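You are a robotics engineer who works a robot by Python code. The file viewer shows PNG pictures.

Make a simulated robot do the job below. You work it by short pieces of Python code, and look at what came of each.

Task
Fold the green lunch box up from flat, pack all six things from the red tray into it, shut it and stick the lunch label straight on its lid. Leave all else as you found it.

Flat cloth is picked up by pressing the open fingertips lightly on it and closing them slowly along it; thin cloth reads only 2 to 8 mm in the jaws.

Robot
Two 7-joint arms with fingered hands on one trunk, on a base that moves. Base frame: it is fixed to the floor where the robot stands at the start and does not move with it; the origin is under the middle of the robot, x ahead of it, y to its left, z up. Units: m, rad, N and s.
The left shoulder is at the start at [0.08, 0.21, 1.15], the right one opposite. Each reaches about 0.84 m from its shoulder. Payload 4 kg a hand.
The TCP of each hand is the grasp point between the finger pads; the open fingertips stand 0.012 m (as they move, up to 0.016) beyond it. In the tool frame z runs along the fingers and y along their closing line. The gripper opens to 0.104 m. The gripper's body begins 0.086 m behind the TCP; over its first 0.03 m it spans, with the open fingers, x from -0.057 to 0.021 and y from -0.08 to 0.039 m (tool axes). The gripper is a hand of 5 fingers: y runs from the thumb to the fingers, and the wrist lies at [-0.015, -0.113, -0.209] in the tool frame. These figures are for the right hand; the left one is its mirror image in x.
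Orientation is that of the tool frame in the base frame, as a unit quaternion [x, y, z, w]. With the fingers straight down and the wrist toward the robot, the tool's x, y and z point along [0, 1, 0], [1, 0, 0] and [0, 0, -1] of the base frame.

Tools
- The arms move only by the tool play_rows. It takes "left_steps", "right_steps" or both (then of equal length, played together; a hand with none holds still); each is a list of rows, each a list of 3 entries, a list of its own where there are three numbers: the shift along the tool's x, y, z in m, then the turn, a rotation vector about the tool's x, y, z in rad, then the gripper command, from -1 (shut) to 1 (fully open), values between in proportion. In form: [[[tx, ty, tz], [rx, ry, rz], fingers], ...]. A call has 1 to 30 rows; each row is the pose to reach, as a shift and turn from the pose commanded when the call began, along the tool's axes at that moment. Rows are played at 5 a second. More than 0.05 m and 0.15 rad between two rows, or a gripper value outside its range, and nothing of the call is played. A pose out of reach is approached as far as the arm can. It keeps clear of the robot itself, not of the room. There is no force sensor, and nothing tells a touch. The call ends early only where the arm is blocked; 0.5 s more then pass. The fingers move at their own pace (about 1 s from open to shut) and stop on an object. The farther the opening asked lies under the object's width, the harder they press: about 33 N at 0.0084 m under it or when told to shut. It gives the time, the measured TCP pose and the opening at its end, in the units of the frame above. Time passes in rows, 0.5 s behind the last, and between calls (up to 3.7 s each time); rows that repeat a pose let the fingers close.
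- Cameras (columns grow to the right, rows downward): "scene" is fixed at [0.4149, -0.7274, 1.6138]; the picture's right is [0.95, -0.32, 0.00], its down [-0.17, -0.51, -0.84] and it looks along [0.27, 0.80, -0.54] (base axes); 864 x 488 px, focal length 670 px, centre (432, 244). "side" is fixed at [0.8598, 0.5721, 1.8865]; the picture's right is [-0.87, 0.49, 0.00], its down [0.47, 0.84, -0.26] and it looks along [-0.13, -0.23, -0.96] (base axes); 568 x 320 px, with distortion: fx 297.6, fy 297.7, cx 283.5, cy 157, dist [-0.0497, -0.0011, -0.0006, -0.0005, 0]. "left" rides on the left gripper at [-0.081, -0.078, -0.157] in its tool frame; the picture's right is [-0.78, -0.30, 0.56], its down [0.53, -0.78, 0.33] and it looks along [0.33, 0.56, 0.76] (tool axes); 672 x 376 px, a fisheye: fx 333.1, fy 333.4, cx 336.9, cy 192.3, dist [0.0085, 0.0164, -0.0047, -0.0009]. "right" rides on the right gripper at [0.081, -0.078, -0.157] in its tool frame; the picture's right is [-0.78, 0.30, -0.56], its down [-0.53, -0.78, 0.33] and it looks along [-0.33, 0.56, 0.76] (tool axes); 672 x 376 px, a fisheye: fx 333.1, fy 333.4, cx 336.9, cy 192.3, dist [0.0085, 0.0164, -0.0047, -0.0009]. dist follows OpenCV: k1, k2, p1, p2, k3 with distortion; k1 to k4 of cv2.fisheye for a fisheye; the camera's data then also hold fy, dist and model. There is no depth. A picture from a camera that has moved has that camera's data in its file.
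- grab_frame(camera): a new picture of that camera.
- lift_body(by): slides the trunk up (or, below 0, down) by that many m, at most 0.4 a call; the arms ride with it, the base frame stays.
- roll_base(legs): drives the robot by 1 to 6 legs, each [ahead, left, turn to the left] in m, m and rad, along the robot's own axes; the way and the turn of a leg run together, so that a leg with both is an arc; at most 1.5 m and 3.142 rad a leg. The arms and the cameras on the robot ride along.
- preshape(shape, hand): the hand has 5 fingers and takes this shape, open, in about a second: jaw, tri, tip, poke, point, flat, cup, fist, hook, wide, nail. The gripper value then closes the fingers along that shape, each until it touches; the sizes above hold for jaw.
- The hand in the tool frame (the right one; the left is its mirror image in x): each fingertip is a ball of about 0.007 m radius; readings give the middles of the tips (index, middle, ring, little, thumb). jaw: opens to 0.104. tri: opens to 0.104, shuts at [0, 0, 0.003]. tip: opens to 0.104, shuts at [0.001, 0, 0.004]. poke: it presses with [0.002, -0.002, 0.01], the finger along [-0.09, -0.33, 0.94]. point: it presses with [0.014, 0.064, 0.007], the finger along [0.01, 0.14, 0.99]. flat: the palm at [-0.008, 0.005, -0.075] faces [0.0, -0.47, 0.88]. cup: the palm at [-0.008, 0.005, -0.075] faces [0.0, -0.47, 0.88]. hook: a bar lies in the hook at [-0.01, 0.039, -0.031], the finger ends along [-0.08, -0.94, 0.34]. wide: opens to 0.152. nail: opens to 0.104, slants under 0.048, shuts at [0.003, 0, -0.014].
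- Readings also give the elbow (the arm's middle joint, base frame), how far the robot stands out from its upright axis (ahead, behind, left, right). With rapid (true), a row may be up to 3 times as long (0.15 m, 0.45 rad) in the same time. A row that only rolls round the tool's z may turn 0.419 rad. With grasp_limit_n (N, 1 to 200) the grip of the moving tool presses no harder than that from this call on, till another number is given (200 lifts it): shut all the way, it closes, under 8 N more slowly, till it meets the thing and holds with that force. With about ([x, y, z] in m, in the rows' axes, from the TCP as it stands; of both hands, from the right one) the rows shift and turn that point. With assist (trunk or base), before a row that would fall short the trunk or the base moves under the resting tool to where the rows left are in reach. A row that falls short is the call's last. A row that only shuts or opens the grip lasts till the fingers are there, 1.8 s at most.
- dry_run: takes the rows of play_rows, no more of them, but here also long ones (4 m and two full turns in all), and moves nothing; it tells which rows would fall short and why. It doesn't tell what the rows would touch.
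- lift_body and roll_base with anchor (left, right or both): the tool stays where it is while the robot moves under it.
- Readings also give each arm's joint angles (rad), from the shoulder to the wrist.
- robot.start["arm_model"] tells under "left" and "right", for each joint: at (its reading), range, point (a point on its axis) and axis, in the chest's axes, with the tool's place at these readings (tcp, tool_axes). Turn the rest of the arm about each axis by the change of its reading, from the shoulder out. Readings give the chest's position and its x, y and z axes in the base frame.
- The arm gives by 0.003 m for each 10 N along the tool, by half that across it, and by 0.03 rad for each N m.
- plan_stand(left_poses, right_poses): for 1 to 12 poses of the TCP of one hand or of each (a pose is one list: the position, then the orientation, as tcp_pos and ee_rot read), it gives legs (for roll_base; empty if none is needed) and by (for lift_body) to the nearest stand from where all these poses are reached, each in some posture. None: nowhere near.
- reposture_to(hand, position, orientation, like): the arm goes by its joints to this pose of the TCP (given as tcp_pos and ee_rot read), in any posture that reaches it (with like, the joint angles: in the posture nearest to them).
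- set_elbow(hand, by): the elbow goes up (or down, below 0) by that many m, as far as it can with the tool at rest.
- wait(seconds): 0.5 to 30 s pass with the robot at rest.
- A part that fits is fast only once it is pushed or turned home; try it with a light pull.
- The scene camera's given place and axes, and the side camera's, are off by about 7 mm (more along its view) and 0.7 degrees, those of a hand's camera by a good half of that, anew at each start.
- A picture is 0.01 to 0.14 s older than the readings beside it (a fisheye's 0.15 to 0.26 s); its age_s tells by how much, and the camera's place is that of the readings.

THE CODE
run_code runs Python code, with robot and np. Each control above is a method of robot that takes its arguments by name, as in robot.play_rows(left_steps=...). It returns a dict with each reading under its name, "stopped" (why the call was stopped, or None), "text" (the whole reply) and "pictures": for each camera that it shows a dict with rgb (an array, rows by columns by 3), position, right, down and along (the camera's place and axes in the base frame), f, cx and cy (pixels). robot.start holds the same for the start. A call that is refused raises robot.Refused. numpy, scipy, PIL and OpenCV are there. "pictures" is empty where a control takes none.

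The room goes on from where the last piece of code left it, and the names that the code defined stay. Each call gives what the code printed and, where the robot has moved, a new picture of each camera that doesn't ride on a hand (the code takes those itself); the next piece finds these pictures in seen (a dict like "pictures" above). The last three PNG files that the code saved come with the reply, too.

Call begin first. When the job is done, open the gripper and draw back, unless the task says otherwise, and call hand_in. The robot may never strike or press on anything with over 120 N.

Request:
begin()

```text
The code runs in /workdir/runs/start0.
time_s: 0.0
left_tcp_pos: [0.4229, 0.4277, 1.1473]
left_ee_rot: [0.707, 0.707, 0.002, 0.0]
left_opening: 0.1037
left_shape: jaw
left_fingertips: [[-0.0061, 0.0581, 0.0032], [0.0109, 0.0588, 0.0038], [0.0275, 0.0603, -0.0001], [0.0428, 0.0567, -0.0194], [0.0, -0.0592, 0.0023]]
left_joint angles: [1.157, 1.44, -0.503, 1.625, 1.199, -2.011, 0.141]
left_elbow: [0.1883, 0.4822, 1.0903]
right_tcp_pos: [0.5652, 0.0306, 1.0872]
right_ee_rot: [0.707, 0.707, 0.001, 0.001]
right_opening: 0.1035
right_shape: jaw
right_fingertips: [[0.0062, 0.0576, 0.0034], [-0.0104, 0.0597, 0.0044], [-0.0289, 0.059, -0.0006], [-0.0432, 0.0571, -0.0191], [-0.0003, -0.059, 0.0014]]
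right_joint angles: [-0.215, 1.311, -0.464, 1.274, 0.188, -1.939, 0.611]
right_elbow: [0.3602, -0.161, 1.0566]
trunk travel left (down, up): [-0.525, 0.315]
robot x, y, heading: [0.0001, 0.0027, 0.001]
stands out: [0.642, 0.272, 0.563, 0.272]
chest position: [-0.0097, 0.0151, 1.1506]
chest axes: [[1.0, 0.0002, 0.0085], [-0.0001, 0.9999, -0.0129], [-0.0085, 0.0129, 0.9999]]
at 0 s; pictures: scene, side
```

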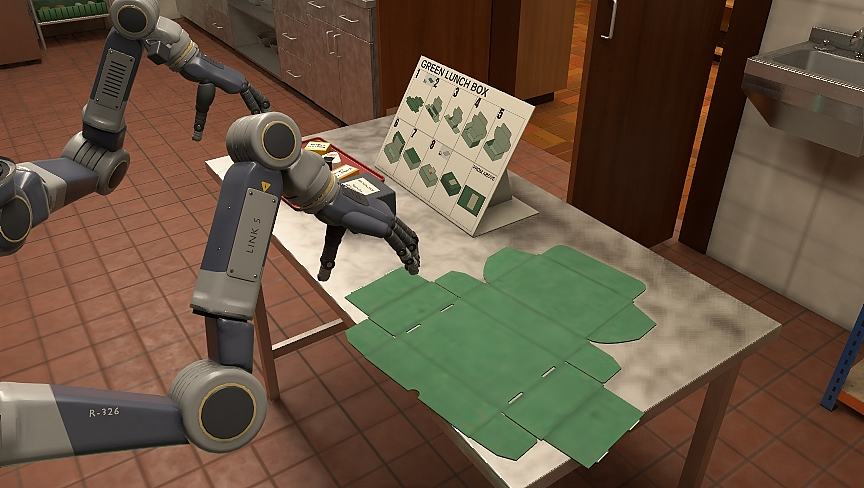

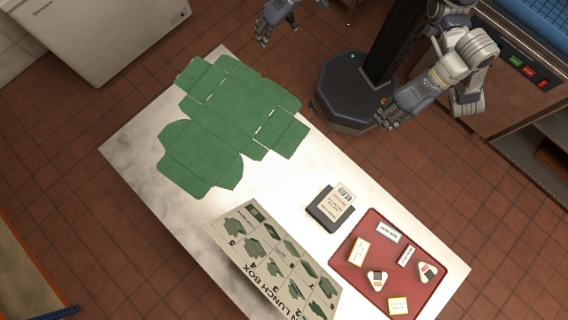

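```python
import json
print(robot.start.keys())
for k,v in robot.start.items():
    if k not in('pictures','text'): print(k, v)
for c in ['scene','side']:
    p=robot.start['pictures'][c]
    print({k:(v if k!='rgb' else v.shape) for k,v in p.items()})
from PIL import Image
for c in ['left','right']:
    r=robot.grab_frame(camera=c)
    p=r['pictures'][c]
    print({k:(v if k!='rgb' else v.shape) for k,v in p.items()})
    Image.fromarray(p['rgb']).save(c+'.png')
Image.fromarray(robot.start['pictures']['scene']['rgb']).crop((360,40,560,250)).resize((1000,1050),Image.LANCZOS).save('card.png')
```

```text
dict_keys(['stopped', 'text', 'time_s', 'left_tcp_pos', 'left_ee_rot', 'left_opening', 'left_shape', 'left_fingertips', 'left_joint angles', 'left_elbow', 'right_tcp_pos', 'right_ee_rot', 'right_opening', 'right_shape', 'right_fingertips', 'right_joint angles', 'right_elbow', 'trunk travel left (down, up)', 'robot x, y, heading', 'stands out', 'chest position', 'chest axes', 'pictures', 'arm_model'])
stopped None
time_s 0.0
left_tcp_pos [0.4229, 0.4277, 1.1473]
left_ee_rot [0.707, 0.707, 0.002, 0.0]
left_opening 0.1037
left_shape jaw
left_fingertips [[-0.0061, 0.0581, 0.0032], [0.0109, 0.0588, 0.0038], [0.0275, 0.0603, -0.0001], [0.0428, 0.0567, -0.0194], [0.0, -0.0592, 0.0023]]
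left_joint angles [1.157, 1.44, -0.503, 1.625, 1.199, -2.011, 0.141]
left_elbow [0.1883, 0.4822, 1.0903]
right_tcp_pos [0.5652, 0.0306, 1.0872]
right_ee_rot [0.707, 0.707, 0.001, 0.001]
right_opening 0.1035
right_shape jaw
right_fingertips [[0.0062, 0.0576, 0.0034], [-0.0104, 0.0597, 0.0044], [-0.0289, 0.059, -0.0006], [-0.0432, 0.0571, -0.0191], [-0.0003, -0.059, 0.0014]]
right_joint angles [-0.215, 1.311, -0.464, 1.274, 0.188, -1.939, 0.611]
right_elbow [0.3602, -0.161, 1.0566]
trunk travel left (down, up) [-0.525, 0.315]
robot x, y, heading [0.0001, 0.0027, 0.001]
stands out [0.642, 0.272, 0.563, 0.272]
chest position [-0.0097, 0.0151, 1.1506]
chest axes [[1.0, 0.0002, 0.0085], [-0.0001, 0.9999, -0.0129], [-0.0085, 0.0129, 0.9999]]
arm_model {'left': {'at': [1.15768, 1.43955, -0.50196, 1.62525, 1.19834, -2.00992, 0.1405], 'range': [[-1.8675, 1.8675], [-1.15192, 2.16421], [-2.56563, 2.56563], [0.03491, 2.56563], [-2.86234, 2.86234], [-2.00713, 2.00713], [-3.00197, 3.00197]], 'point': [[0.0904, 0.1943, 0.0704], [0.0898, 0.1952, 0.0004], [0.1255, 0.277, -0.0106], [0.199, 0.47, -0.0536], [0.2358, 0.4377, 0.0313], [0.332, 0.4074, 0.2086], [0.3734, 0.4088, 0.1522]], 'axis': [[0.0085, -0.0129, 0.9999], [0.9158, -0.4015, -0.0129], [-0.3971, -0.9096, 0.1225], [0.7735, -0.4035, -0.4888], [-0.4717, 0.1486, -0.8691], [-0.1129, -0.9878, -0.1077], [-0.5909, -0.0204, 0.8065]], 'slides': [False, False, False, False, False, False, False], 'tcp': [0.4427, 0.3977, -0.0024], 'tool_axes': [[-0.0001, 0.9997, 0.0252], [0.9999, 0.0005, -0.0136], [-0.0136, 0.0252, -0.9996]]}, 'right': {'at': [-0.21537, 1.31161, -0.46426, 1.27461, 0.18797, -1.93889, 0.61104], 'range': [[-1.8675, 1.8675], [-1.15192, 2.16421], [-2.56563, 2.56563], [0.03491, 2.56563], [-2.86234, 2.86234], [-2.00713, 2.00713], [-3.00197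, 3.00197]], 'point': [[0.0903, -0.2257, 0.065], [0.0897, -0.2248, -0.005], [0.1745, -0.2059, -0.0285], [0.3696, -0.1713, -0.1009], [0.3912, -0.1231, -0.0183], [0.4738, -0.0179, 0.1357], [0.5151, -0.0164, 0.0793]], 'axis': [[-0.0085, 0.0129, -0.9999], [0.2135, -0.9768, -0.0144], [0.9421, 0.2098, -0.2617], [0.3067, -0.8545, 0.4193], [0.4047, 0.5158, 0.7551], [0.4623, -0.8278, 0.3177], [0.5905, 0.0202, -0.8068]], 'slides': [False, False, False, False, False, False, False], 'tcp': [0.5843, 0.0025, -0.0746], 'tool_axes': [[0.0008, 0.9997, 0.0256], [0.9999, -0.0004, -0.0141], [-0.0141, 0.0256, -0.9996]]}}
{'position': array([ 0.4149, -0.7274,  1.6138]), 'right': array([ 0.9472, -0.3207,  0.    ]), 'down': array([-0.1734, -0.5123, -0.8411]), 'along': array([ 0.2697,  0.7967, -0.5408]), 'f': 670.4, 'cx': 432.0, 'cy': 244.0, 'age_s': 0.098, 'rgb': (488, 864, 3)}
{'position': array([0.8598, 0.5721, 1.8865]), 'right': array([-0.8706,  0.492 ,  0.    ]), 'down': array([ 0.4747,  0.84  , -0.2629]), 'along': array([-0.1293, -0.2288, -0.9648]), 'f': 297.6, 'cx': 283.5, 'cy': 157.0, 'fy': 297.7, 'dist': array([-0.0497, -0.0011, -0.0006, -0.0005,  0.    ]), 'model': 'radial', 'age_s': 0.049, 'rgb': (320, 568, 3)}
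{'position': array([0.3449, 0.3462, 1.3046]), 'right': array([-0.2921, -0.7777, -0.5567]), 'down': array([-0.7765,  0.5326, -0.3367]), 'along': array([ 0.5584,  0.3339, -0.7594]), 'f': 333.1, 'cx': 336.9, 'cy': 192.3, 'fy': 333.4, 'dist': array([ 0.0085,  0.0164, -0.0047, -0.0009]), 'model': 'fisheye', 'age_s': 0.235, 'rgb': (376, 672, 3)}
{'position': array([0.4871, 0.1112, 1.2456]), 'right': array([ 0.2944, -0.7763,  0.5574]), 'down': array([-0.7761, -0.5346, -0.3347]), 'along': array([ 0.5577, -0.334 , -0.7598]), 'f': 333.1, 'cx': 336.9, 'cy': 192.3, 'fy': 333.4, 'dist': array([ 0.0085,  0.0164, -0.0047, -0.0009]), 'model': 'fisheye', 'age_s': 0.196, 'rgb': (376, 672, 3)}
at 0 s; pictures: left.png, right.png, card.png
```

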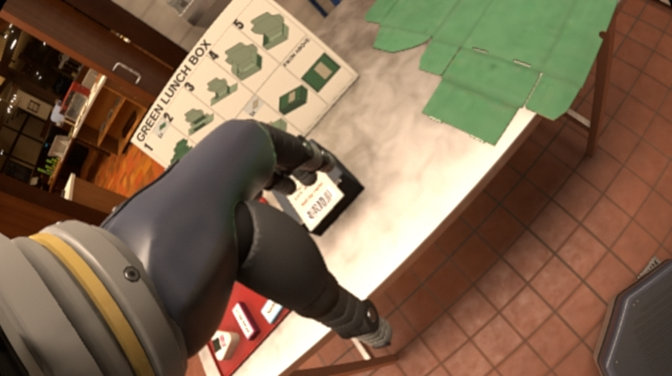

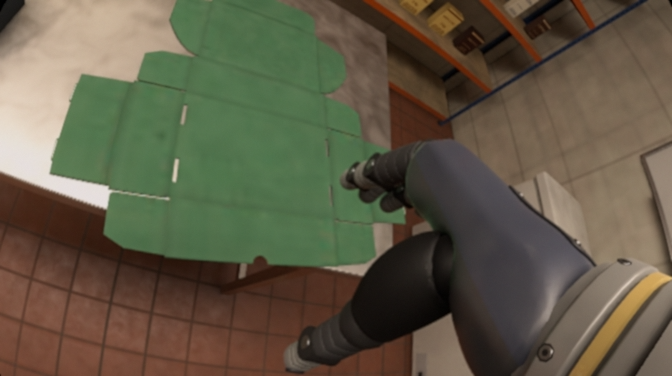

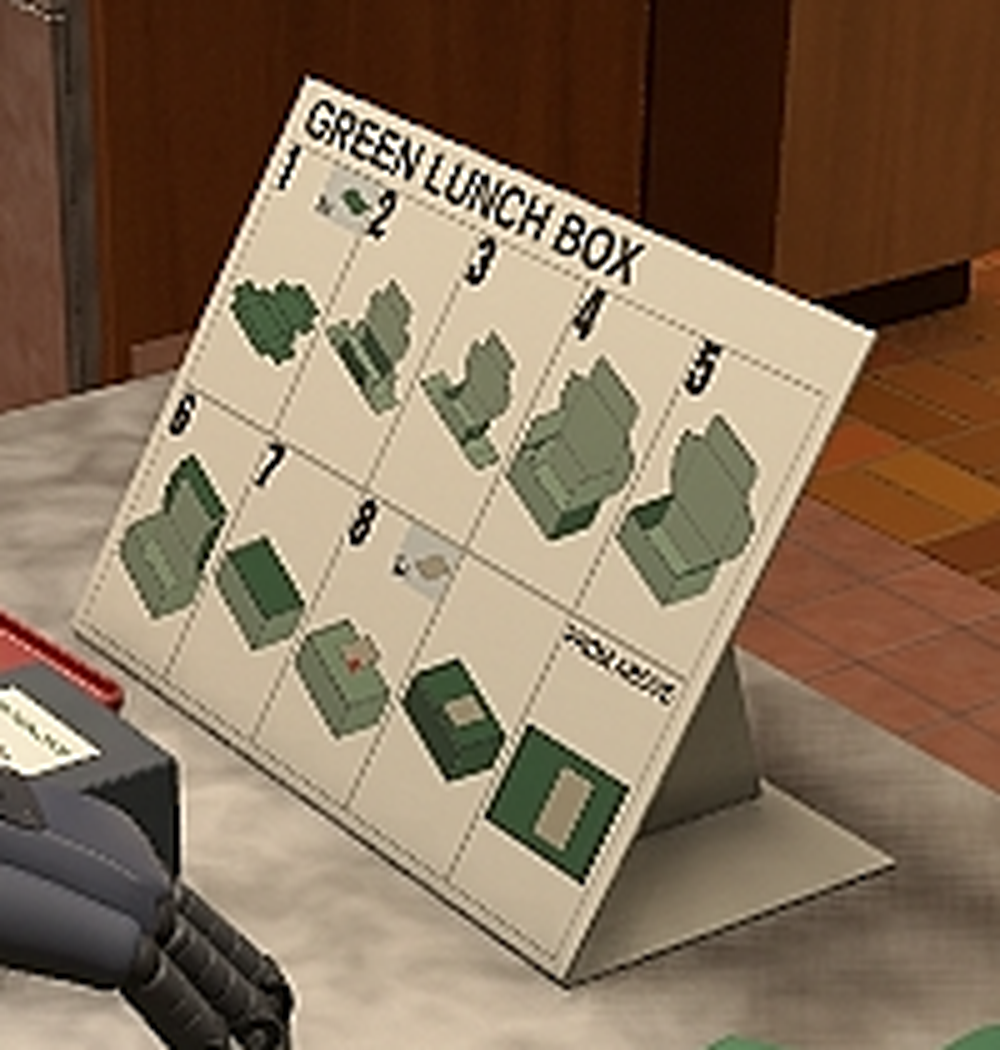

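```python
import cv2, numpy as np
from scipy.spatial.transform import Rotation as Rot, Slerp
from PIL import Image, ImageDraw
np.set_printoptions(precision=4, suppress=True, linewidth=160)
def camR(p): 
    M=np.array([p['right'],p['down'],p['along']],float)
    u,s,vt=np.linalg.svd(M); return u@vt
def camK(p): return np.array([[p['f'],0,p['cx']],[0,p.get('fy',p['f']),p['cy']],[0,0,1.]])
def proj(p,X):
    X=np.atleast_2d(np.array(X,float)); Xc=(X-p['position'])@camR(p).T
    m=p.get('model')
    if m=='fisheye':
        r=np.hypot(Xc[:,0],Xc[:,1]); th=np.arctan2(r,Xc[:,2]); k=p['dist']
        td=th*(1+k[0]*th**2+k[1]*th**4+k[2]*th**6+k[3]*th**8)
        s=td/np.maximum(r,1e-9)
        return np.c_[p['f']*Xc[:,0]*s+p['cx'],p['fy']*Xc[:,1]*s+p['cy']]
    x=Xc[:,0]/Xc[:,2]; y=Xc[:,1]/Xc[:,2]
    if m=='radial':
        k1,k2,p1,p2,k3=p['dist']; r2=x*x+y*y; f=1+k1*r2+k2*r2**2+k3*r2**3
        x,y=x*f+2*p1*x*y+p2*(r2+2*x*x), y*f+p1*(r2+2*y*y)+2*p2*x*y
    return np.c_[p['f']*x+p['cx'],p.get('fy',p['f'])*y+p['cy']]
def rays(p,uv):
    uv=np.atleast_2d(np.array(uv,float)); m=p.get('model')
    if m=='fisheye':
        x=(uv[:,0]-p['cx'])/p['f']; y=(uv[:,1]-p['cy'])/p['fy']; td=np.hypot(x,y); th=td.copy(); k=p['dist']
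        for i in range(20): th=td/(1+k[0]*th**2+k[1]*th**4+k[2]*th**6+k[3]*th**8)
        s=np.sin(th)/np.maximum(td,1e-9); d=np.c_[x*s,y*s,np.cos(th)]
    elif m=='radial':
        n=cv2.undistortPoints(uv.reshape(-1,1,2),camK(p),np.array(p['dist'])).reshape(-1,2); d=np.c_[n,np.ones(len(n))]
    else:
        d=np.c_[(uv[:,0]-p['cx'])/p['f'],(uv[:,1]-p['cy'])/p['f'],np.ones(len(uv))]
    d=d/np.linalg.norm(d,axis=1,keepdims=True)
    return d@camR(p)
def onz(p,uv,z):
    d=rays(p,uv); t=(z-p['position'][2])/d[:,2]; return p['position']+d*t[:,None]
def onplane(p,uv,P0,n):
    d=rays(p,uv); n=np.array(n,float); t=((np.array(P0)-p['position'])@n)/(d@n); return p['position']+d*t[:,None]
def tri(*obs):
    A=np.zeros((3,3)); b=np.zeros(3); L=[]
    for p,uv in obs:
        d=rays(p,uv)[0]; M=np.eye(3)-np.outer(d,d); A+=M; b+=M@p['position']; L.append((M,p['position']))
    X=np.linalg.solve(A,b); return X,[round(float(np.linalg.norm(M@(X-o))),4) for M,o in L]
def zoom(p,box,s,name,grid=0):
    im=Image.fromarray(p['rgb']).crop(box); im=im.resize((int(im.width*s),int(im.height*s)),Image.BICUBIC)
    if grid:
        d=ImageDraw.Draw(im)
        for u in range((box[0]//grid+1)*grid,box[2],grid):
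            x=(u-box[0]+.5)*s; d.line([x,0,x,8],fill='yellow'); d.text((x+2,8),str(u),fill='yellow')
            for v in range((box[1]//grid+1)*grid,box[3],grid):
                y=(v-box[1]+.5)*s; d.ellipse([x-1,y-1,x+1,y+1],fill='yellow')
        for v in range((box[1]//grid+1)*grid,box[3],grid):
            y=(v-box[1]+.5)*s; d.line([0,y,8,y],fill='yellow'); d.text((10,y-5),str(v),fill='yellow')
    im.save(name); return im
def ortho(p,z,xr,yr,res=0.001,name=None,grid=0.05):
    # top view: up = +x, left = +y
    xs=np.arange(xr[1],xr[0],-res); ys=np.arange(yr[1],yr[0],-res)
    Y,X=np.meshgrid(ys,xs); P=np.c_[X.ravel(),Y.ravel(),np.full(X.size,z)]
    uv=proj(p,P).astype(np.float32)
    im=cv2.remap(p['rgb'],uv[:,0].reshape(X.shape),uv[:,1].reshape(X.shape),cv2.INTER_CUBIC)
    im=Image.fromarray(im)
    if grid:
        d=ImageDraw.Draw(im)
        gx=np.arange(np.ceil(xr[0]/grid)*grid,xr[1],grid); gy=np.arange(np.ceil(yr[0]/grid)*grid,yr[1],grid)
        for x in gx:
            v=(xr[1]-x)/res; d.text((2,v-5),'%.2f'%x,fill='yellow')
            for y in gy:
                u=(yr[1]-y)/res; d.line([u-3,v,u+3,v],fill='red'); d.line([u,v-3,u,v+3],fill='red')
        for y in gy: d.text(((yr[1]-y)/res-12,2),'%.2f'%y,fill='yellow')
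    if name: im.save(name)
    return im
S0=robot.start['pictures']['scene']; D0=robot.start['pictures']['side']
zoom(S0,(320,220,800,488),3,'a.png',20)
zoom(D0,(80,30,340,230),5,'b.png',20)
zoom(D0,(280,160,490,320),6,'c.png',20)
```

```text
at 0 s; pictures: a.png, b.png, c.png
```

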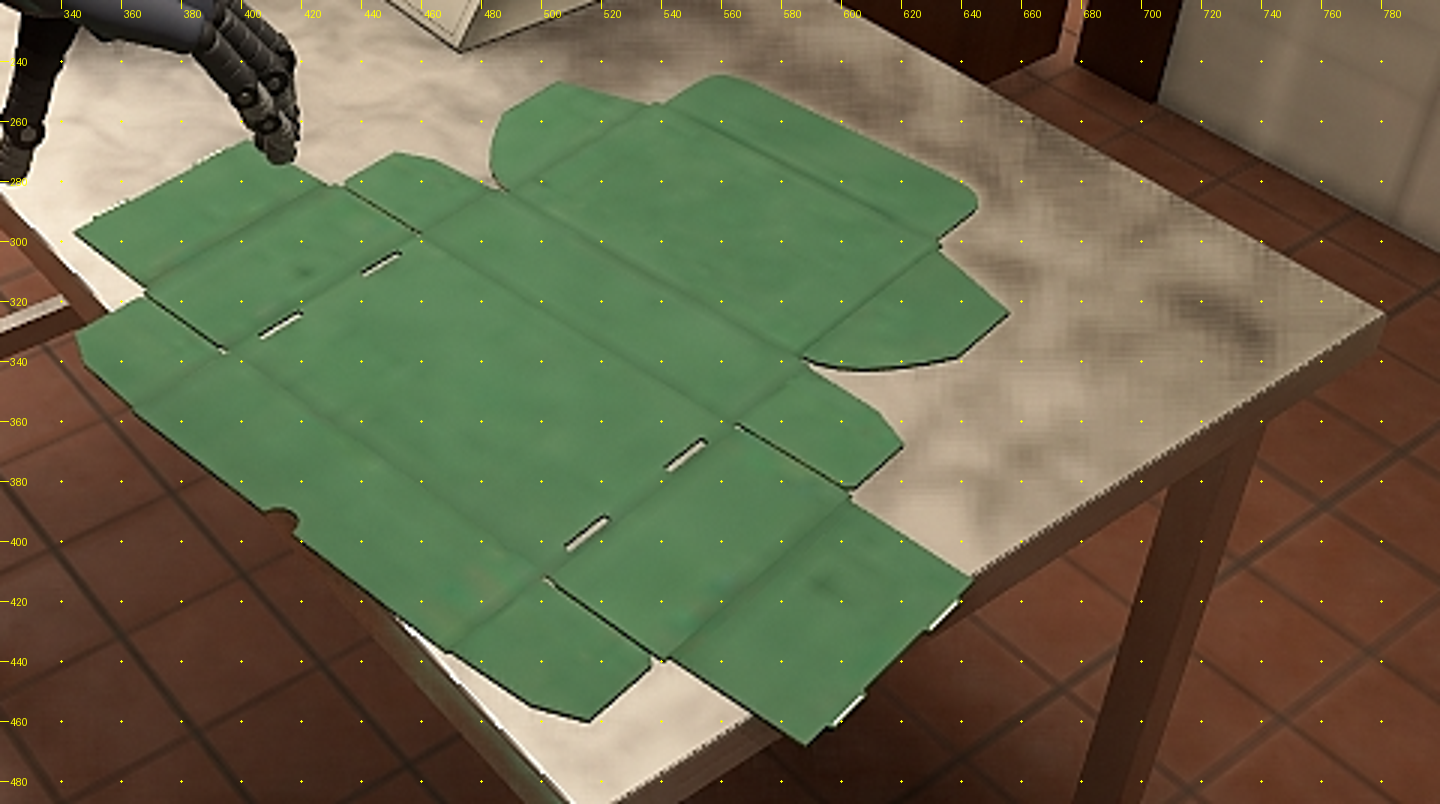

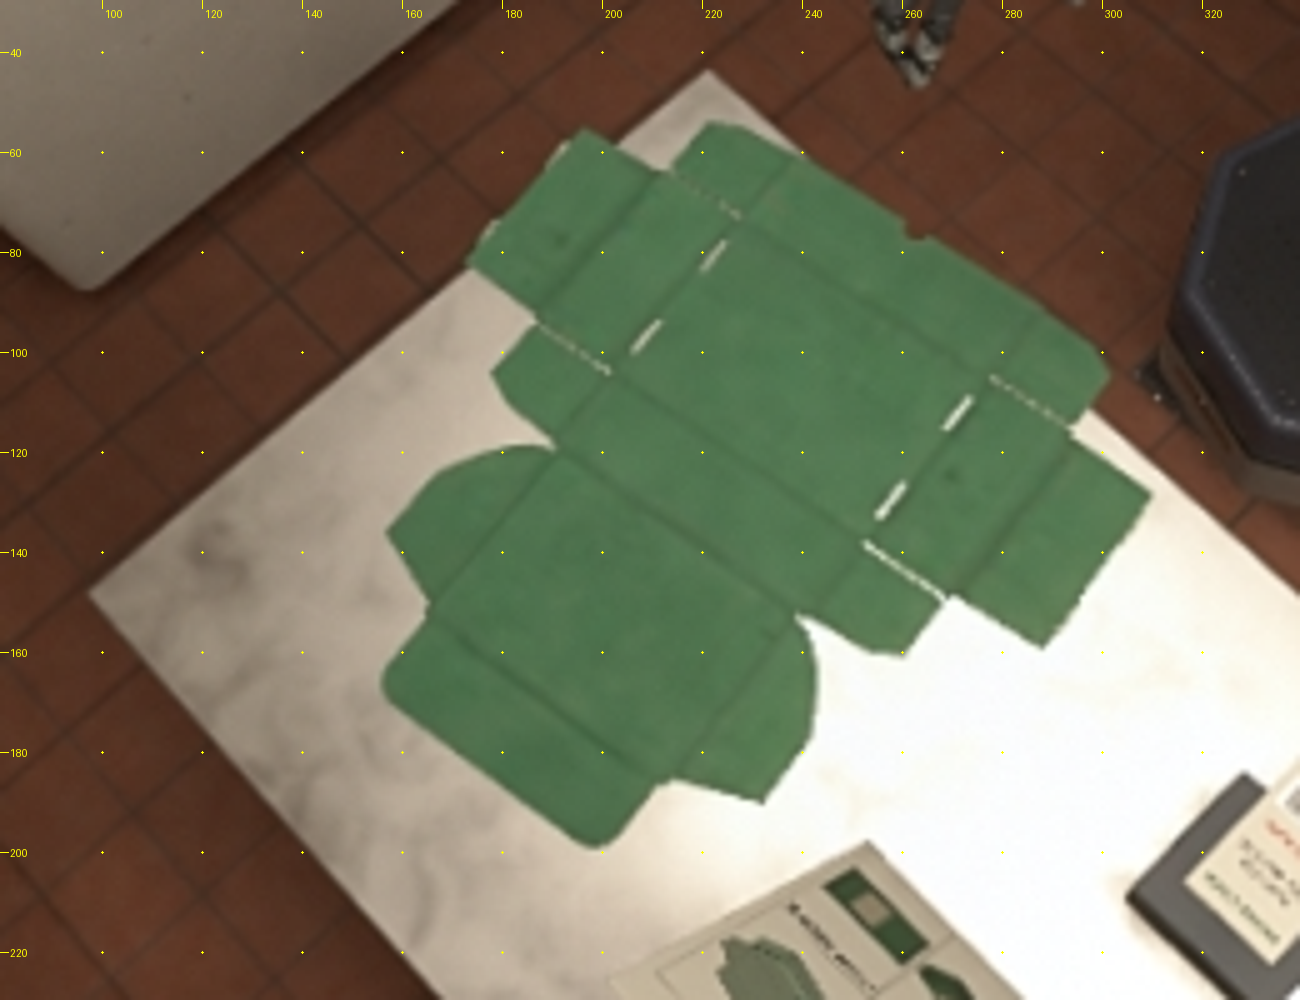

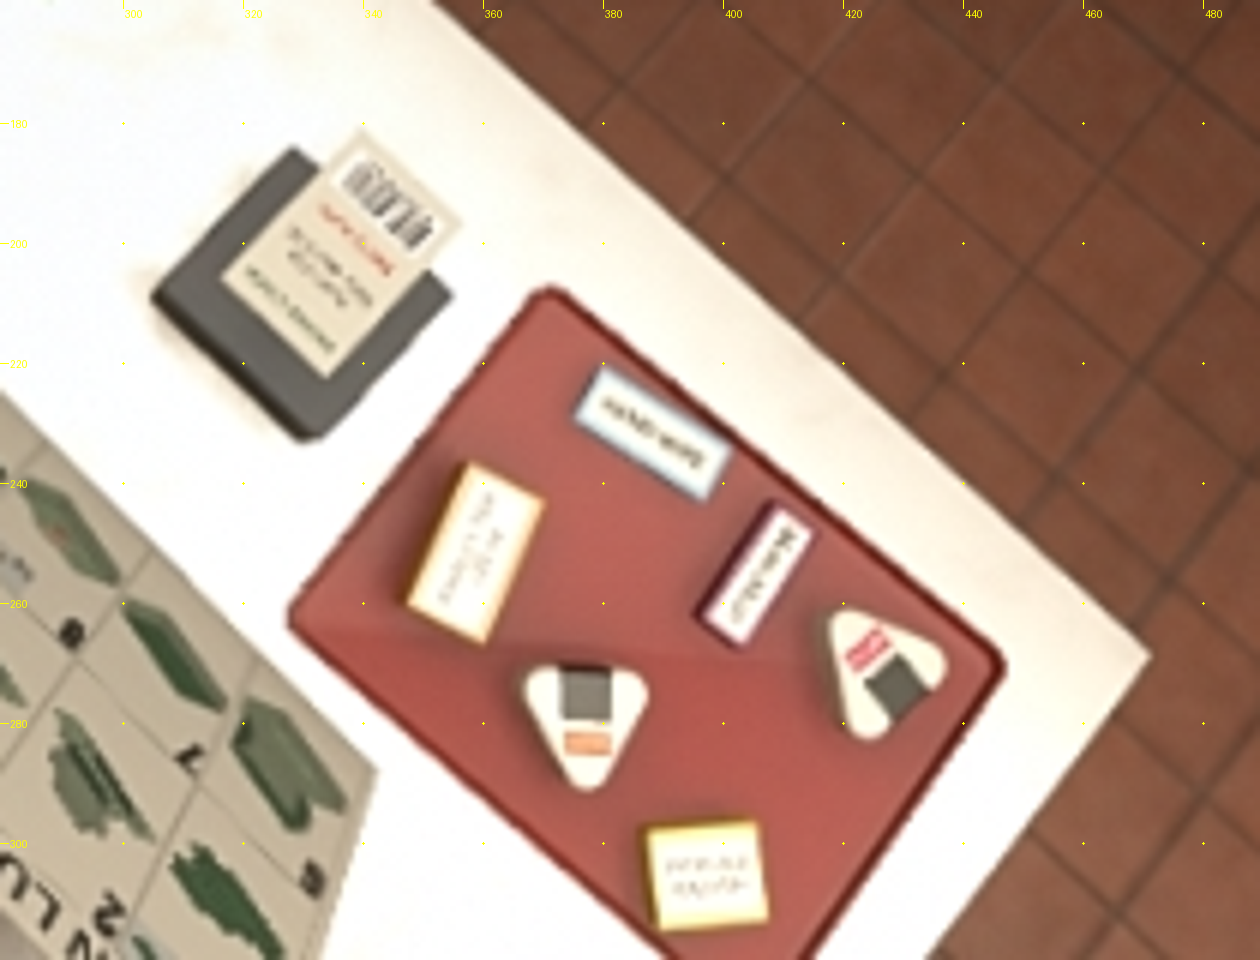

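```python
def z2(box,s,x,y): return (box[0]+x/s-.5, box[1]+y/s-.5)
A=lambda x,y:z2((320,220),3,x,y); B=lambda x,y:z2((80,30),5,x,y)
pairs=[((1385,314),(90,594)),((1009,314),(387,532)),((807,745),(585,128)),((973,579),(467,262)),((74,232),(1152,495)),((560,82),(764,803)),((587,533),(714,255)),((686,455),(647,336)),((280,325),(958,413)),((381,263),(891,501))]
for a,b in pairs: print(tri((S0,A(*a)),(D0,B(*b))))
R0=robot.grab_frame(camera='right')['pictures']['right']; L0=robot.grab_frame(camera='left')['pictures']['left']
zoom(R0,(30,0,430,290),3,'a.png',20)
```

```text
(array([ 1.3071, -0.0451,  0.844 ]), [0.001, 0.001])
(array([1.0905, 0.0233, 0.8476]), [0.0003, 0.0003])
(array([ 0.8169, -0.2155,  0.8503]), [0.0003, 0.0003])
(array([ 0.9482, -0.1521,  0.85  ]), [0.0002, 0.0002])
(array([0.5813, 0.2787, 0.8486]), [0.0001, 0.0001])
(array([0.9388, 0.3413, 0.8476]), [0.0022, 0.0022])
(array([ 0.7768, -0.0605,  0.85  ]), [0.0003, 0.0003])
(array([ 0.8525, -0.0241,  0.849 ]), [0.0003, 0.0003])
(array([0.6758, 0.1503, 0.8496]), [0.0006, 0.0006])
(array([0.7526, 0.1875, 0.8488]), [0.0002, 0.0002])
at 0 s; pictures: a.png
```

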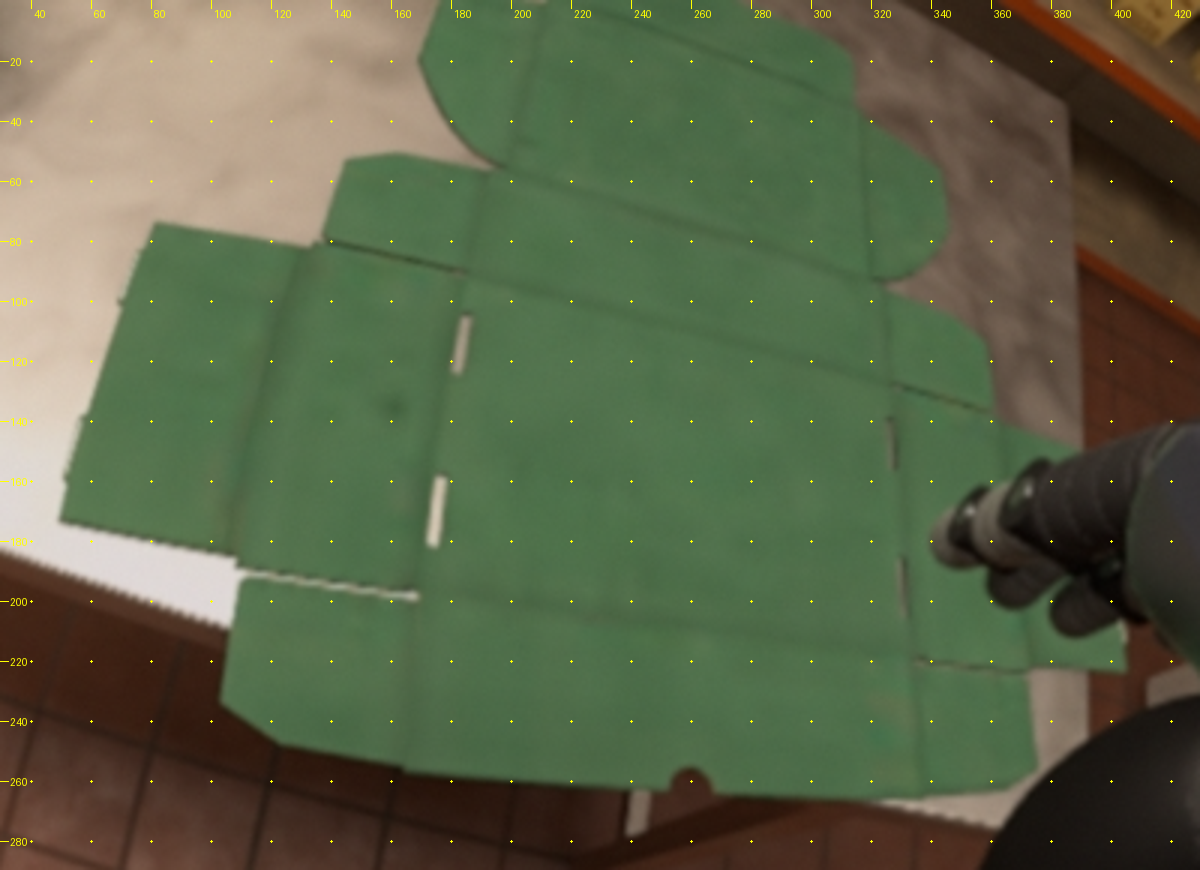

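```python
ortho(S0,0.849,(0.5,1.35),(-0.3,0.5),0.0008,'a.png')
ortho(R0,0.849,(0.5,1.35),(-0.3,0.5),0.0008,'b.png')
ortho(D0,0.849,(0.1,1.4),(-0.3,1.3),0.0014,'c.png',0.1)
```

```text
at 0 s; pictures: a.png, b.png, c.png
```

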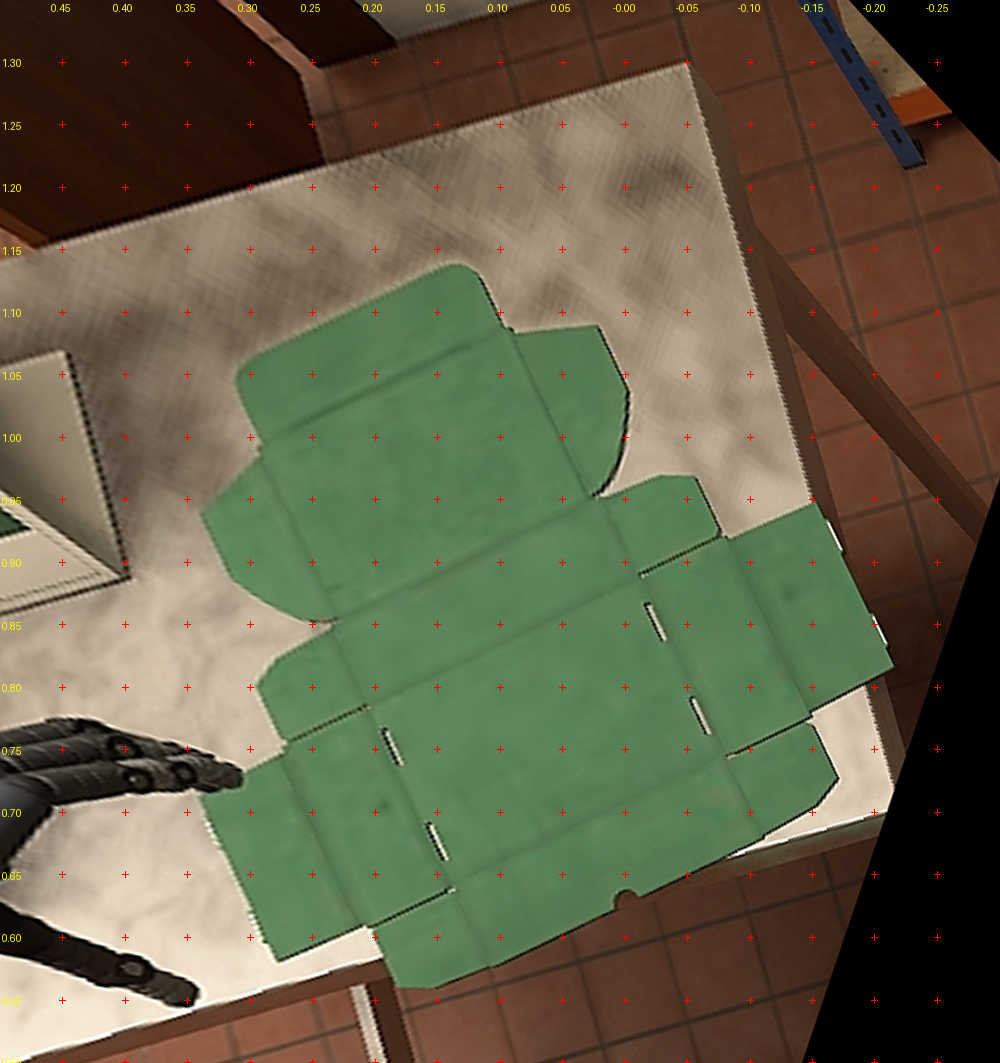

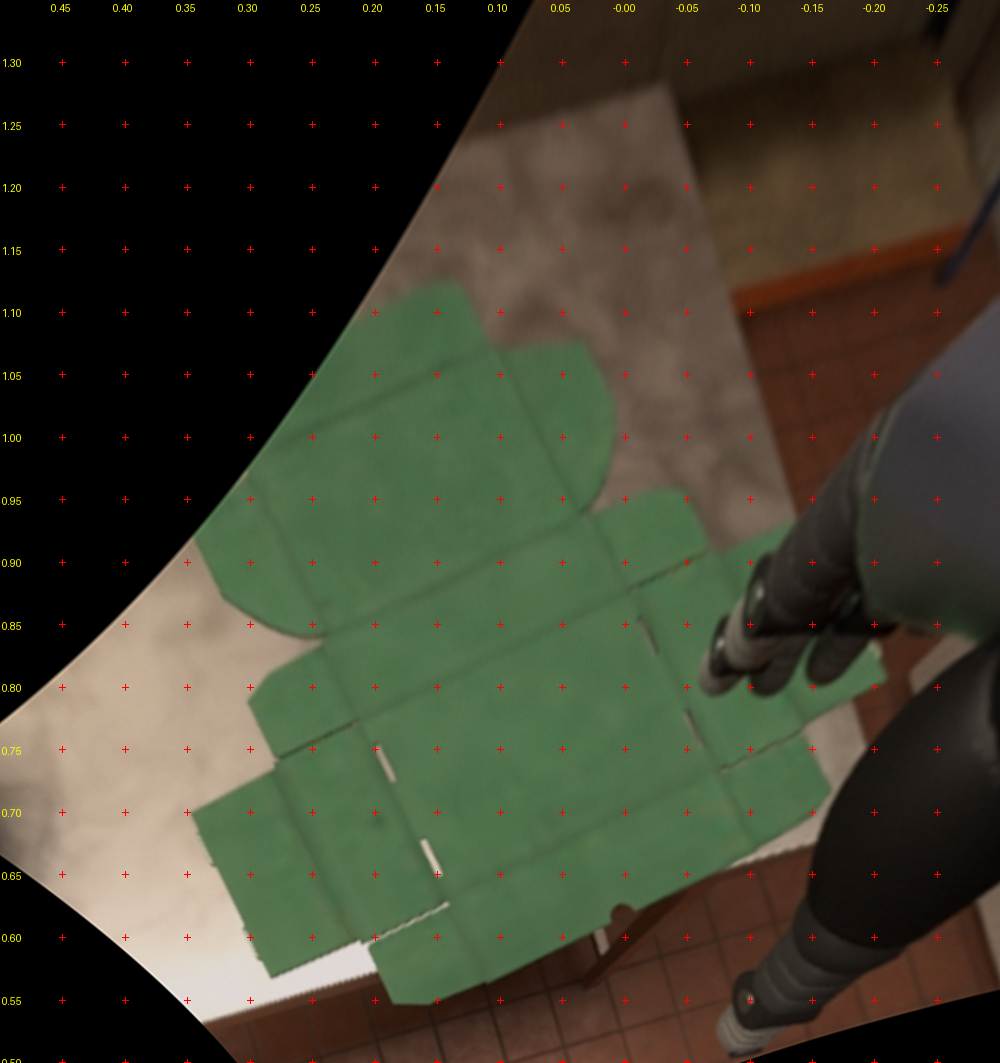

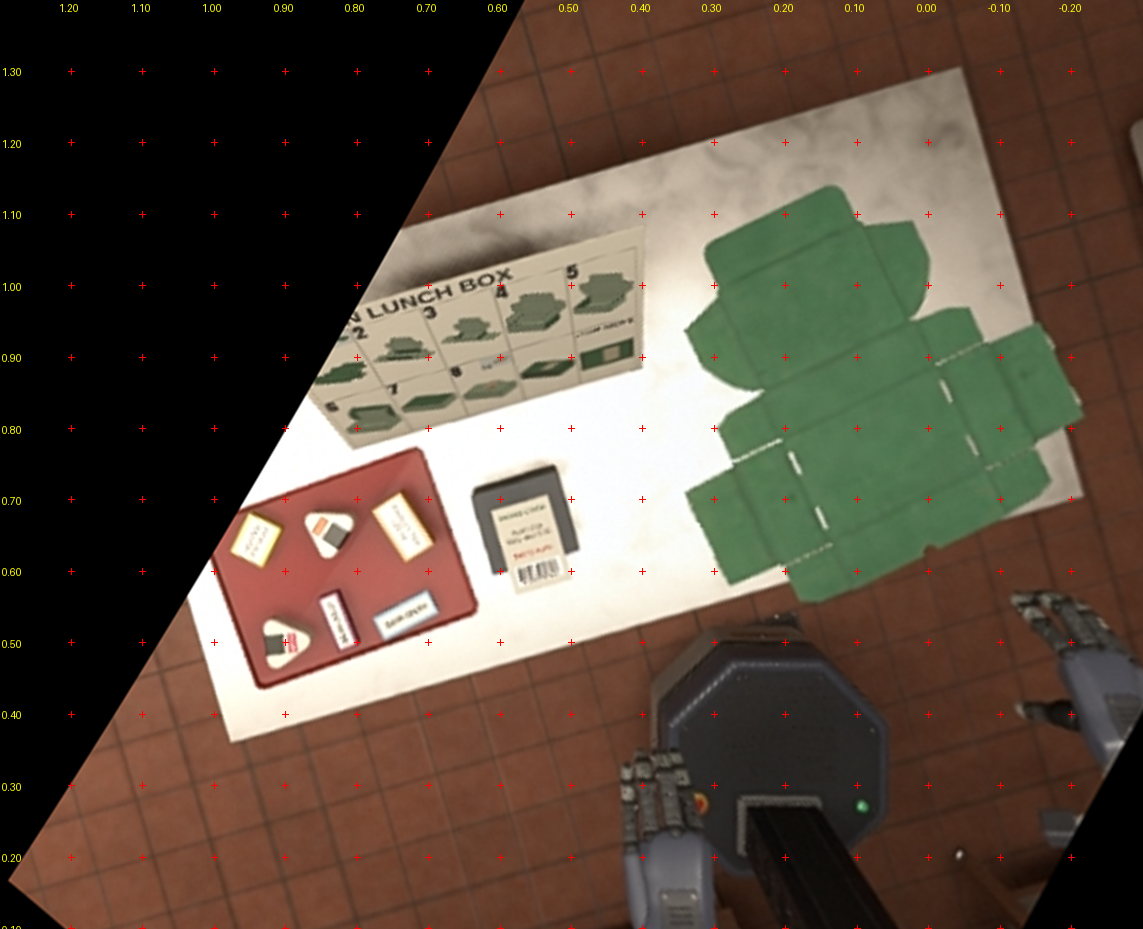

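```python
ST=dict(robot.start)
def upd(r):
    global ST
    for k,v in r.items():
        if k not in('pictures',): ST[k]=v
    return r
def meas(h): return np.array(ST[h+'_tcp_pos'],float), Rot.from_quat(ST[h+'_ee_rot']).as_matrix()
CMD={h:meas(h) for h in('left','right')}; GR={'left':1.0,'right':1.0}
def sync(hs=('left','right')):
    for h in hs: CMD[h]=meas(h)
def ang(Ra,Rb): return np.linalg.norm(Rot.from_matrix(Ra.T@Rb).as_rotvec())
def interp(a,b,n):
    (p0,R0_,g0),(p1,R1,g1)=a,b; rv=Rot.from_matrix(R0_.T@R1).as_rotvec()
    return [(p0+(p1-p0)*i/n, R0_@Rot.from_rotvec(rv*i/n).as_matrix(), g0+(g1-g0)*i/n) for i in range(1,n+1)]
def nsteps(a,b,v,w): return max(1,int(np.ceil(max(np.linalg.norm(a[0]-b[0])/v, ang(a[1],b[1])/w)-1e-6)))
def torows(h,poses):
    p0,R0_=CMD[h]
    return [[(R0_.T@(p-p0)).tolist(), Rot.from_matrix(R0_.T@R).as_rotvec().tolist(), float(np.clip(g,-1,1))] for p,R,g in poses]
def play(paths,verbose=True,**kw):
    n=len(next(iter(paths.values()))); r=None
    for i in range(0,n,30):
        args={h+'_steps':torows(h,P[i:i+30]) for h,P in paths.items()}
        r=upd(robot.play_rows(**args,**kw))
        for h,P in paths.items():
            p,R,g=P[min(i+29,n-1)]; CMD[h]=(np.array(p,float),R); GR[h]=g
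        if r['stopped']:
            print('STOPPED:',r['stopped']); sync(list(paths)); break
    if verbose:
        for h,P in paths.items():
            m=meas(h); print(h,'at',m[0],'err mm',np.round((m[0]-P[-1][0])*1000,1),'ang',round(ang(m[1],P[-1][1]),3),'open',ST[h+'_opening'],'t',ST['time_s'])
    return r
def mkpath(h,wps,v=0.03,w=0.12):
    cur=(CMD[h][0],CMD[h][1],GR[h]); out=[]
    for wp in wps:
        p,R,g=(list(wp)+[None,None])[:3]
        nx=(cur[0] if p is None else np.array(p,float), cur[1] if R is None else R, cur[2] if g is None else g)
        out+=interp(cur,nx,nsteps(cur,nx,v,w)); cur=nx
    return out
def go(h,p=None,R=None,g=None,v=0.03,w=0.12,**kw): return play({h:mkpath(h,[(p,R,g)],v,w)},**kw)
def gopath(h,wps,v=0.03,w=0.12,**kw): return play({h:mkpath(h,wps,v,w)},**kw)
def go2(wl,wr,v=0.03,w=0.12,**kw):
    cur={h:(CMD[h][0],CMD[h][1],GR[h]) for h in CMD}; out={'left':[],'right':[]}
    for a,b in zip(wl,wr):
        nx={}
        for h,wp in(('left',a),('right',b)):
            p,R,g=(list(wp)+[None,None,None])[:3]; c=cur[h]
            nx[h]=(c[0] if p is None else np.array(p,float), c[1] if R is None else R, c[2] if g is None else g)
        n=max(nsteps(cur[h],nx[h],v,w) for h in nx)
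        for h in nx: out[h]+=interp(cur[h],nx[h],n)
        cur=nx
    return play(out,**kw)
def grip(h,g,**kw): return play({h:[(CMD[h][0],CMD[h][1],g)]},**kw)
def dry(h,wps,v=0.045,w=0.14):
    P=mkpath(h,wps,v,w)
    if len(P)>30: P=[P[int(i)] for i in np.linspace(0,len(P)-1,30)]
    r=robot.dry_run(**{h+'_steps':torows(h,P)}); print(r['text'][:900]); return r
def shape(h,s):
    r=upd(robot.preshape(shape=s,hand=h)); GR[h]=1.0; print(h,s,ST[h+'_fingertips'],ST[h+'_opening']); return r
def pic(c,name=None,s=1):
    p=robot.grab_frame(camera=c)['pictures'][c]
    if name:
        im=Image.fromarray(p['rgb']); im.resize((int(im.width*s),int(im.height*s)),Image.BICUBIC).save(name)
    return p
def Rz(a): return Rot.from_euler('z',a).as_matrix()
def Ry(a): return Rot.from_euler('y',a).as_matrix()
def Rx(a): return Rot.from_euler('x',a).as_matrix()
rad=np.radians; deg=np.degrees
RD=np.array([[0,1,0],[1,0,0],[0,0,-1.]])
AM=robot.start['arm_model']
def chest():
    return np.array(ST['chest position'],float), np.array(ST['chest axes'],float).T
def rotm(a,t):
    K=np.array([[0,-a[2],a[1]],[a[2],0,-a[0]],[-a[1],a[0],0]]); return np.eye(3)+np.sin(t)*K+(1-np.cos(t))*K@K
for h in AM:
    AM[h]=dict(AM[h]); AM[h]['A']=np.array(AM[h]['axis'])/np.linalg.norm(AM[h]['axis'],axis=1,keepdims=True); AM[h]['P']=np.array(AM[h]['point'])
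    u,s,vt=np.linalg.svd(np.array(AM[h]['tool_axes']).T); AM[h]['T']=u@vt
def fk(h,q,ch=None,full=False):
    m=AM[h]; cp,cR=ch or chest(); R=cR.copy(); t=cp.copy(); pts=[];axs=[]
    for i in range(7):
        pts.append(R@m['P'][i]+t); axs.append(R@m['A'][i])
        Ri=rotm(m['A'][i],q[i]-m['at'][i]); t=t+R@(m['P'][i]-Ri@m['P'][i]); R=R@Ri
    p=R@np.array(m['tcp'])+t; RR=R@m['T']
    return (p,RR,np.array(pts),np.array(axs)) if full else (p,RR)
for h in AM: print(fk(h,ST[h+'_joint angles']),meas(h))
Rl=Ry(rad(-25))@RD
Rl=Rz(rad(5))@Rl
print(Rl@np.array([0.33,0.56,0.76]))
dry('left',[((0.68,0.60,1.10),Rl)])
```

```text
(array([0.4329, 0.4125, 1.1466]), array([[ 0.0004,  1.    , -0.0071],
       [ 0.9999, -0.0003,  0.0125],
       [ 0.0125, -0.0071, -0.9999]])) (array([0.4229, 0.4277, 1.1473]), array([[-0.    ,  1.    ,  0.0028],
       [ 1.    , -0.    ,  0.0028],
       [ 0.0028,  0.0028, -1.    ]]))
(array([0.5753, 0.0165, 1.0805]), array([[ 0.0012,  1.    , -0.0069],
       [ 0.9999, -0.0011,  0.0126],
       [ 0.0126, -0.0069, -0.9999]])) (array([0.5652, 0.0306, 1.0872]), array([[ 0.    ,  1.    ,  0.0028],
       [ 1.    ,  0.    ,  0.    ],
       [ 0.    ,  0.0028, -1.    ]]))
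[ 0.7968  0.401  -0.4521]
every row is in reach
left fingertips at the last pose, as now bent (base frame): [[0.735, 0.597, 1.121], [0.735, 0.614, 1.12], [0.733, 0.631, 1.124], [0.721, 0.645, 1.14], [0.629, 0.593, 1.072]]
at 0 s; pictures: scene, side
```

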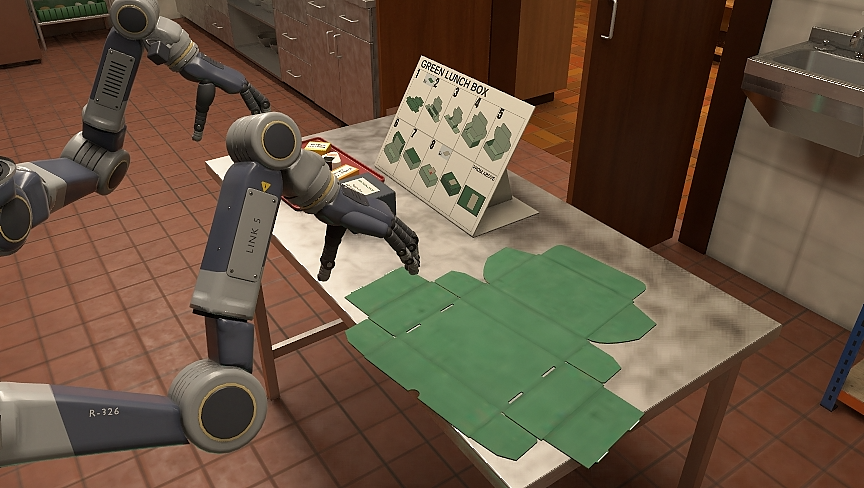

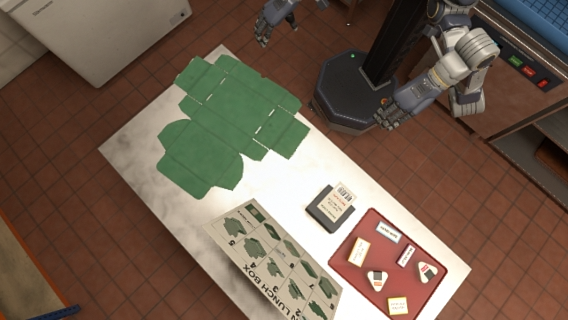

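```python
shape('left','fist')
Rl=Rz(rad(15))@Ry(rad(-22))@RD
go('left',(0.69,0.66,1.06),Rl,v=0.04)
robot.wait(seconds=0.5)
Lc=pic('left','a.png',2)
```

```text
left fist [[-0.0066, -0.0063, -0.0537], [0.009, -0.0083, -0.0514], [0.0247, -0.0104, -0.0586], [0.0375, -0.0111, -0.0608], [-0.0212, 0.02, -0.0194]] 0.0003
left at [0.6896 0.6569 1.0581] err mm [-0.4 -3.1 -1.9] ang 0.009 open 0.0003 t 4.2
at 5 s; pictures: scene, side, a.png
```

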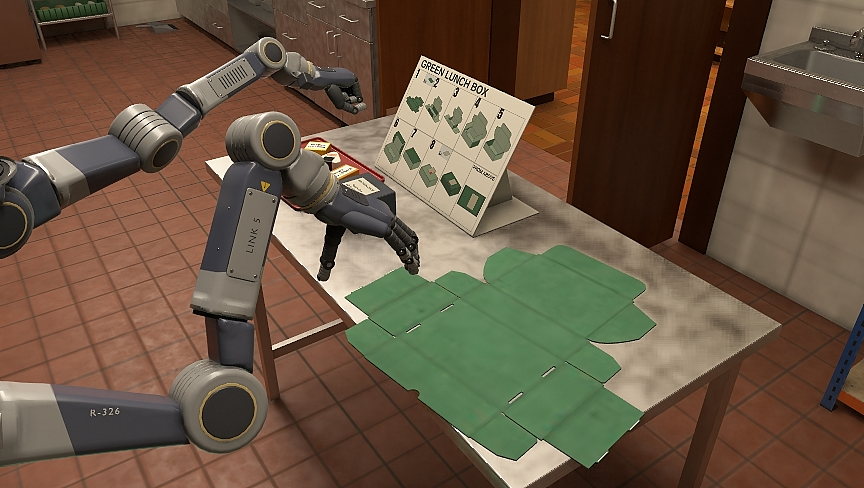

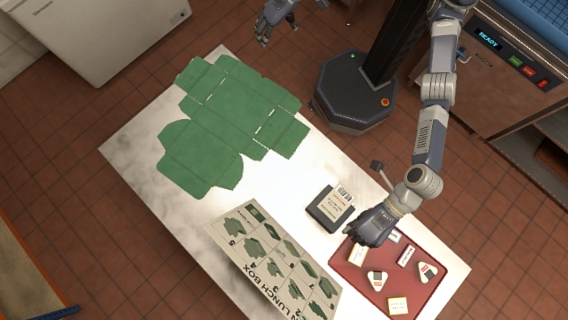

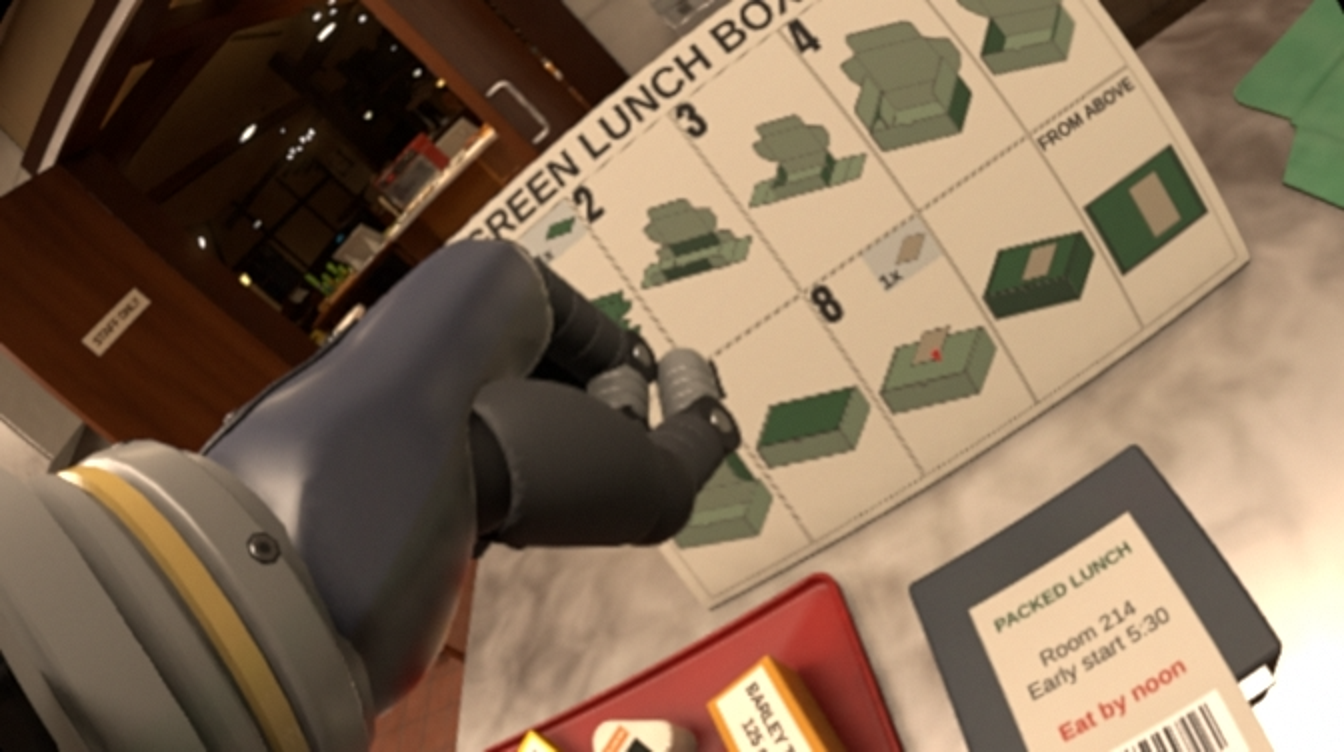

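```python
Rl=Rz(rad(25))@Ry(rad(-32))@RD
r=dry('left',[((0.70,0.72,1.10),Rl)])
go('left',(0.70,0.72,1.10),Rl,v=0.04)
robot.wait(seconds=0.5)
Lc2=pic('left','a.png',2)
br=tri((S0,(472.8,236.5)),(D0,(252.8,197)))[0]; tr=tri((S0,(535.5,106)),(D0,(202,226)))[0]; bl=tri((S0,(374.5,166.5)),(D0,(342,287.5)))[0]
print(br,tr,bl)
def rect(p,o,ex,ey,w,hh,res,name=None):
    us=np.arange(0,w,res); vs=np.arange(hh,0,-res); U,V=np.meshgrid(us,vs)
    P=o+U.reshape(-1,1)*ex+V.reshape(-1,1)*ey; uv=proj(p,P).astype(np.float32)
    im=cv2.remap(p['rgb'],uv[:,0].reshape(U.shape),uv[:,1].reshape(U.shape),cv2.INTER_CUBIC)
    if name: Image.fromarray(im).save(name)
    return im
ex=(br-bl)/np.linalg.norm(br-bl); ey=(tr-br); ey-=ex*(ex@ey); ey/=np.linalg.norm(ey)
rect(Lc2,bl-0.02*ex-0.02*ey,ex,ey,0.47,0.33,0.0003,'b.png'); rect(Lc,bl-0.02*ex-0.02*ey,ex,ey,0.47,0.33,0.0003,'c.png');
```

```text
left hand would fall short: row 1, 2 (row 1: joint 4 at its end (1 is at the shoulder); short by 0.014 m and 0.035 rad; no clear posture reaches the last pose from here; it does with the base 0.1 m ahead and 0.0 to the left; with assist the robot looks for a place from which the rows are in reach)
left fingertips at the last pose, as now bent (base frame): [[0.669, 0.696, 1.146], [0.661, 0.708, 1.145], [0.65, 0.721, 1.147], [0.643, 0.731, 1.151], [0.711, 0.701, 1.125]]
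left at [0.6922 0.6651 1.066 ] err mm [ -7.8 -54.9 -34. ] ang 0.216 open 0.0003 t 6.0
[0.8868 0.3988 0.8496] [1.031  0.443  1.1087] [0.7738 0.8044 0.8454]
at 6 s; pictures: scene, side, a.png, b.png, c.png
```

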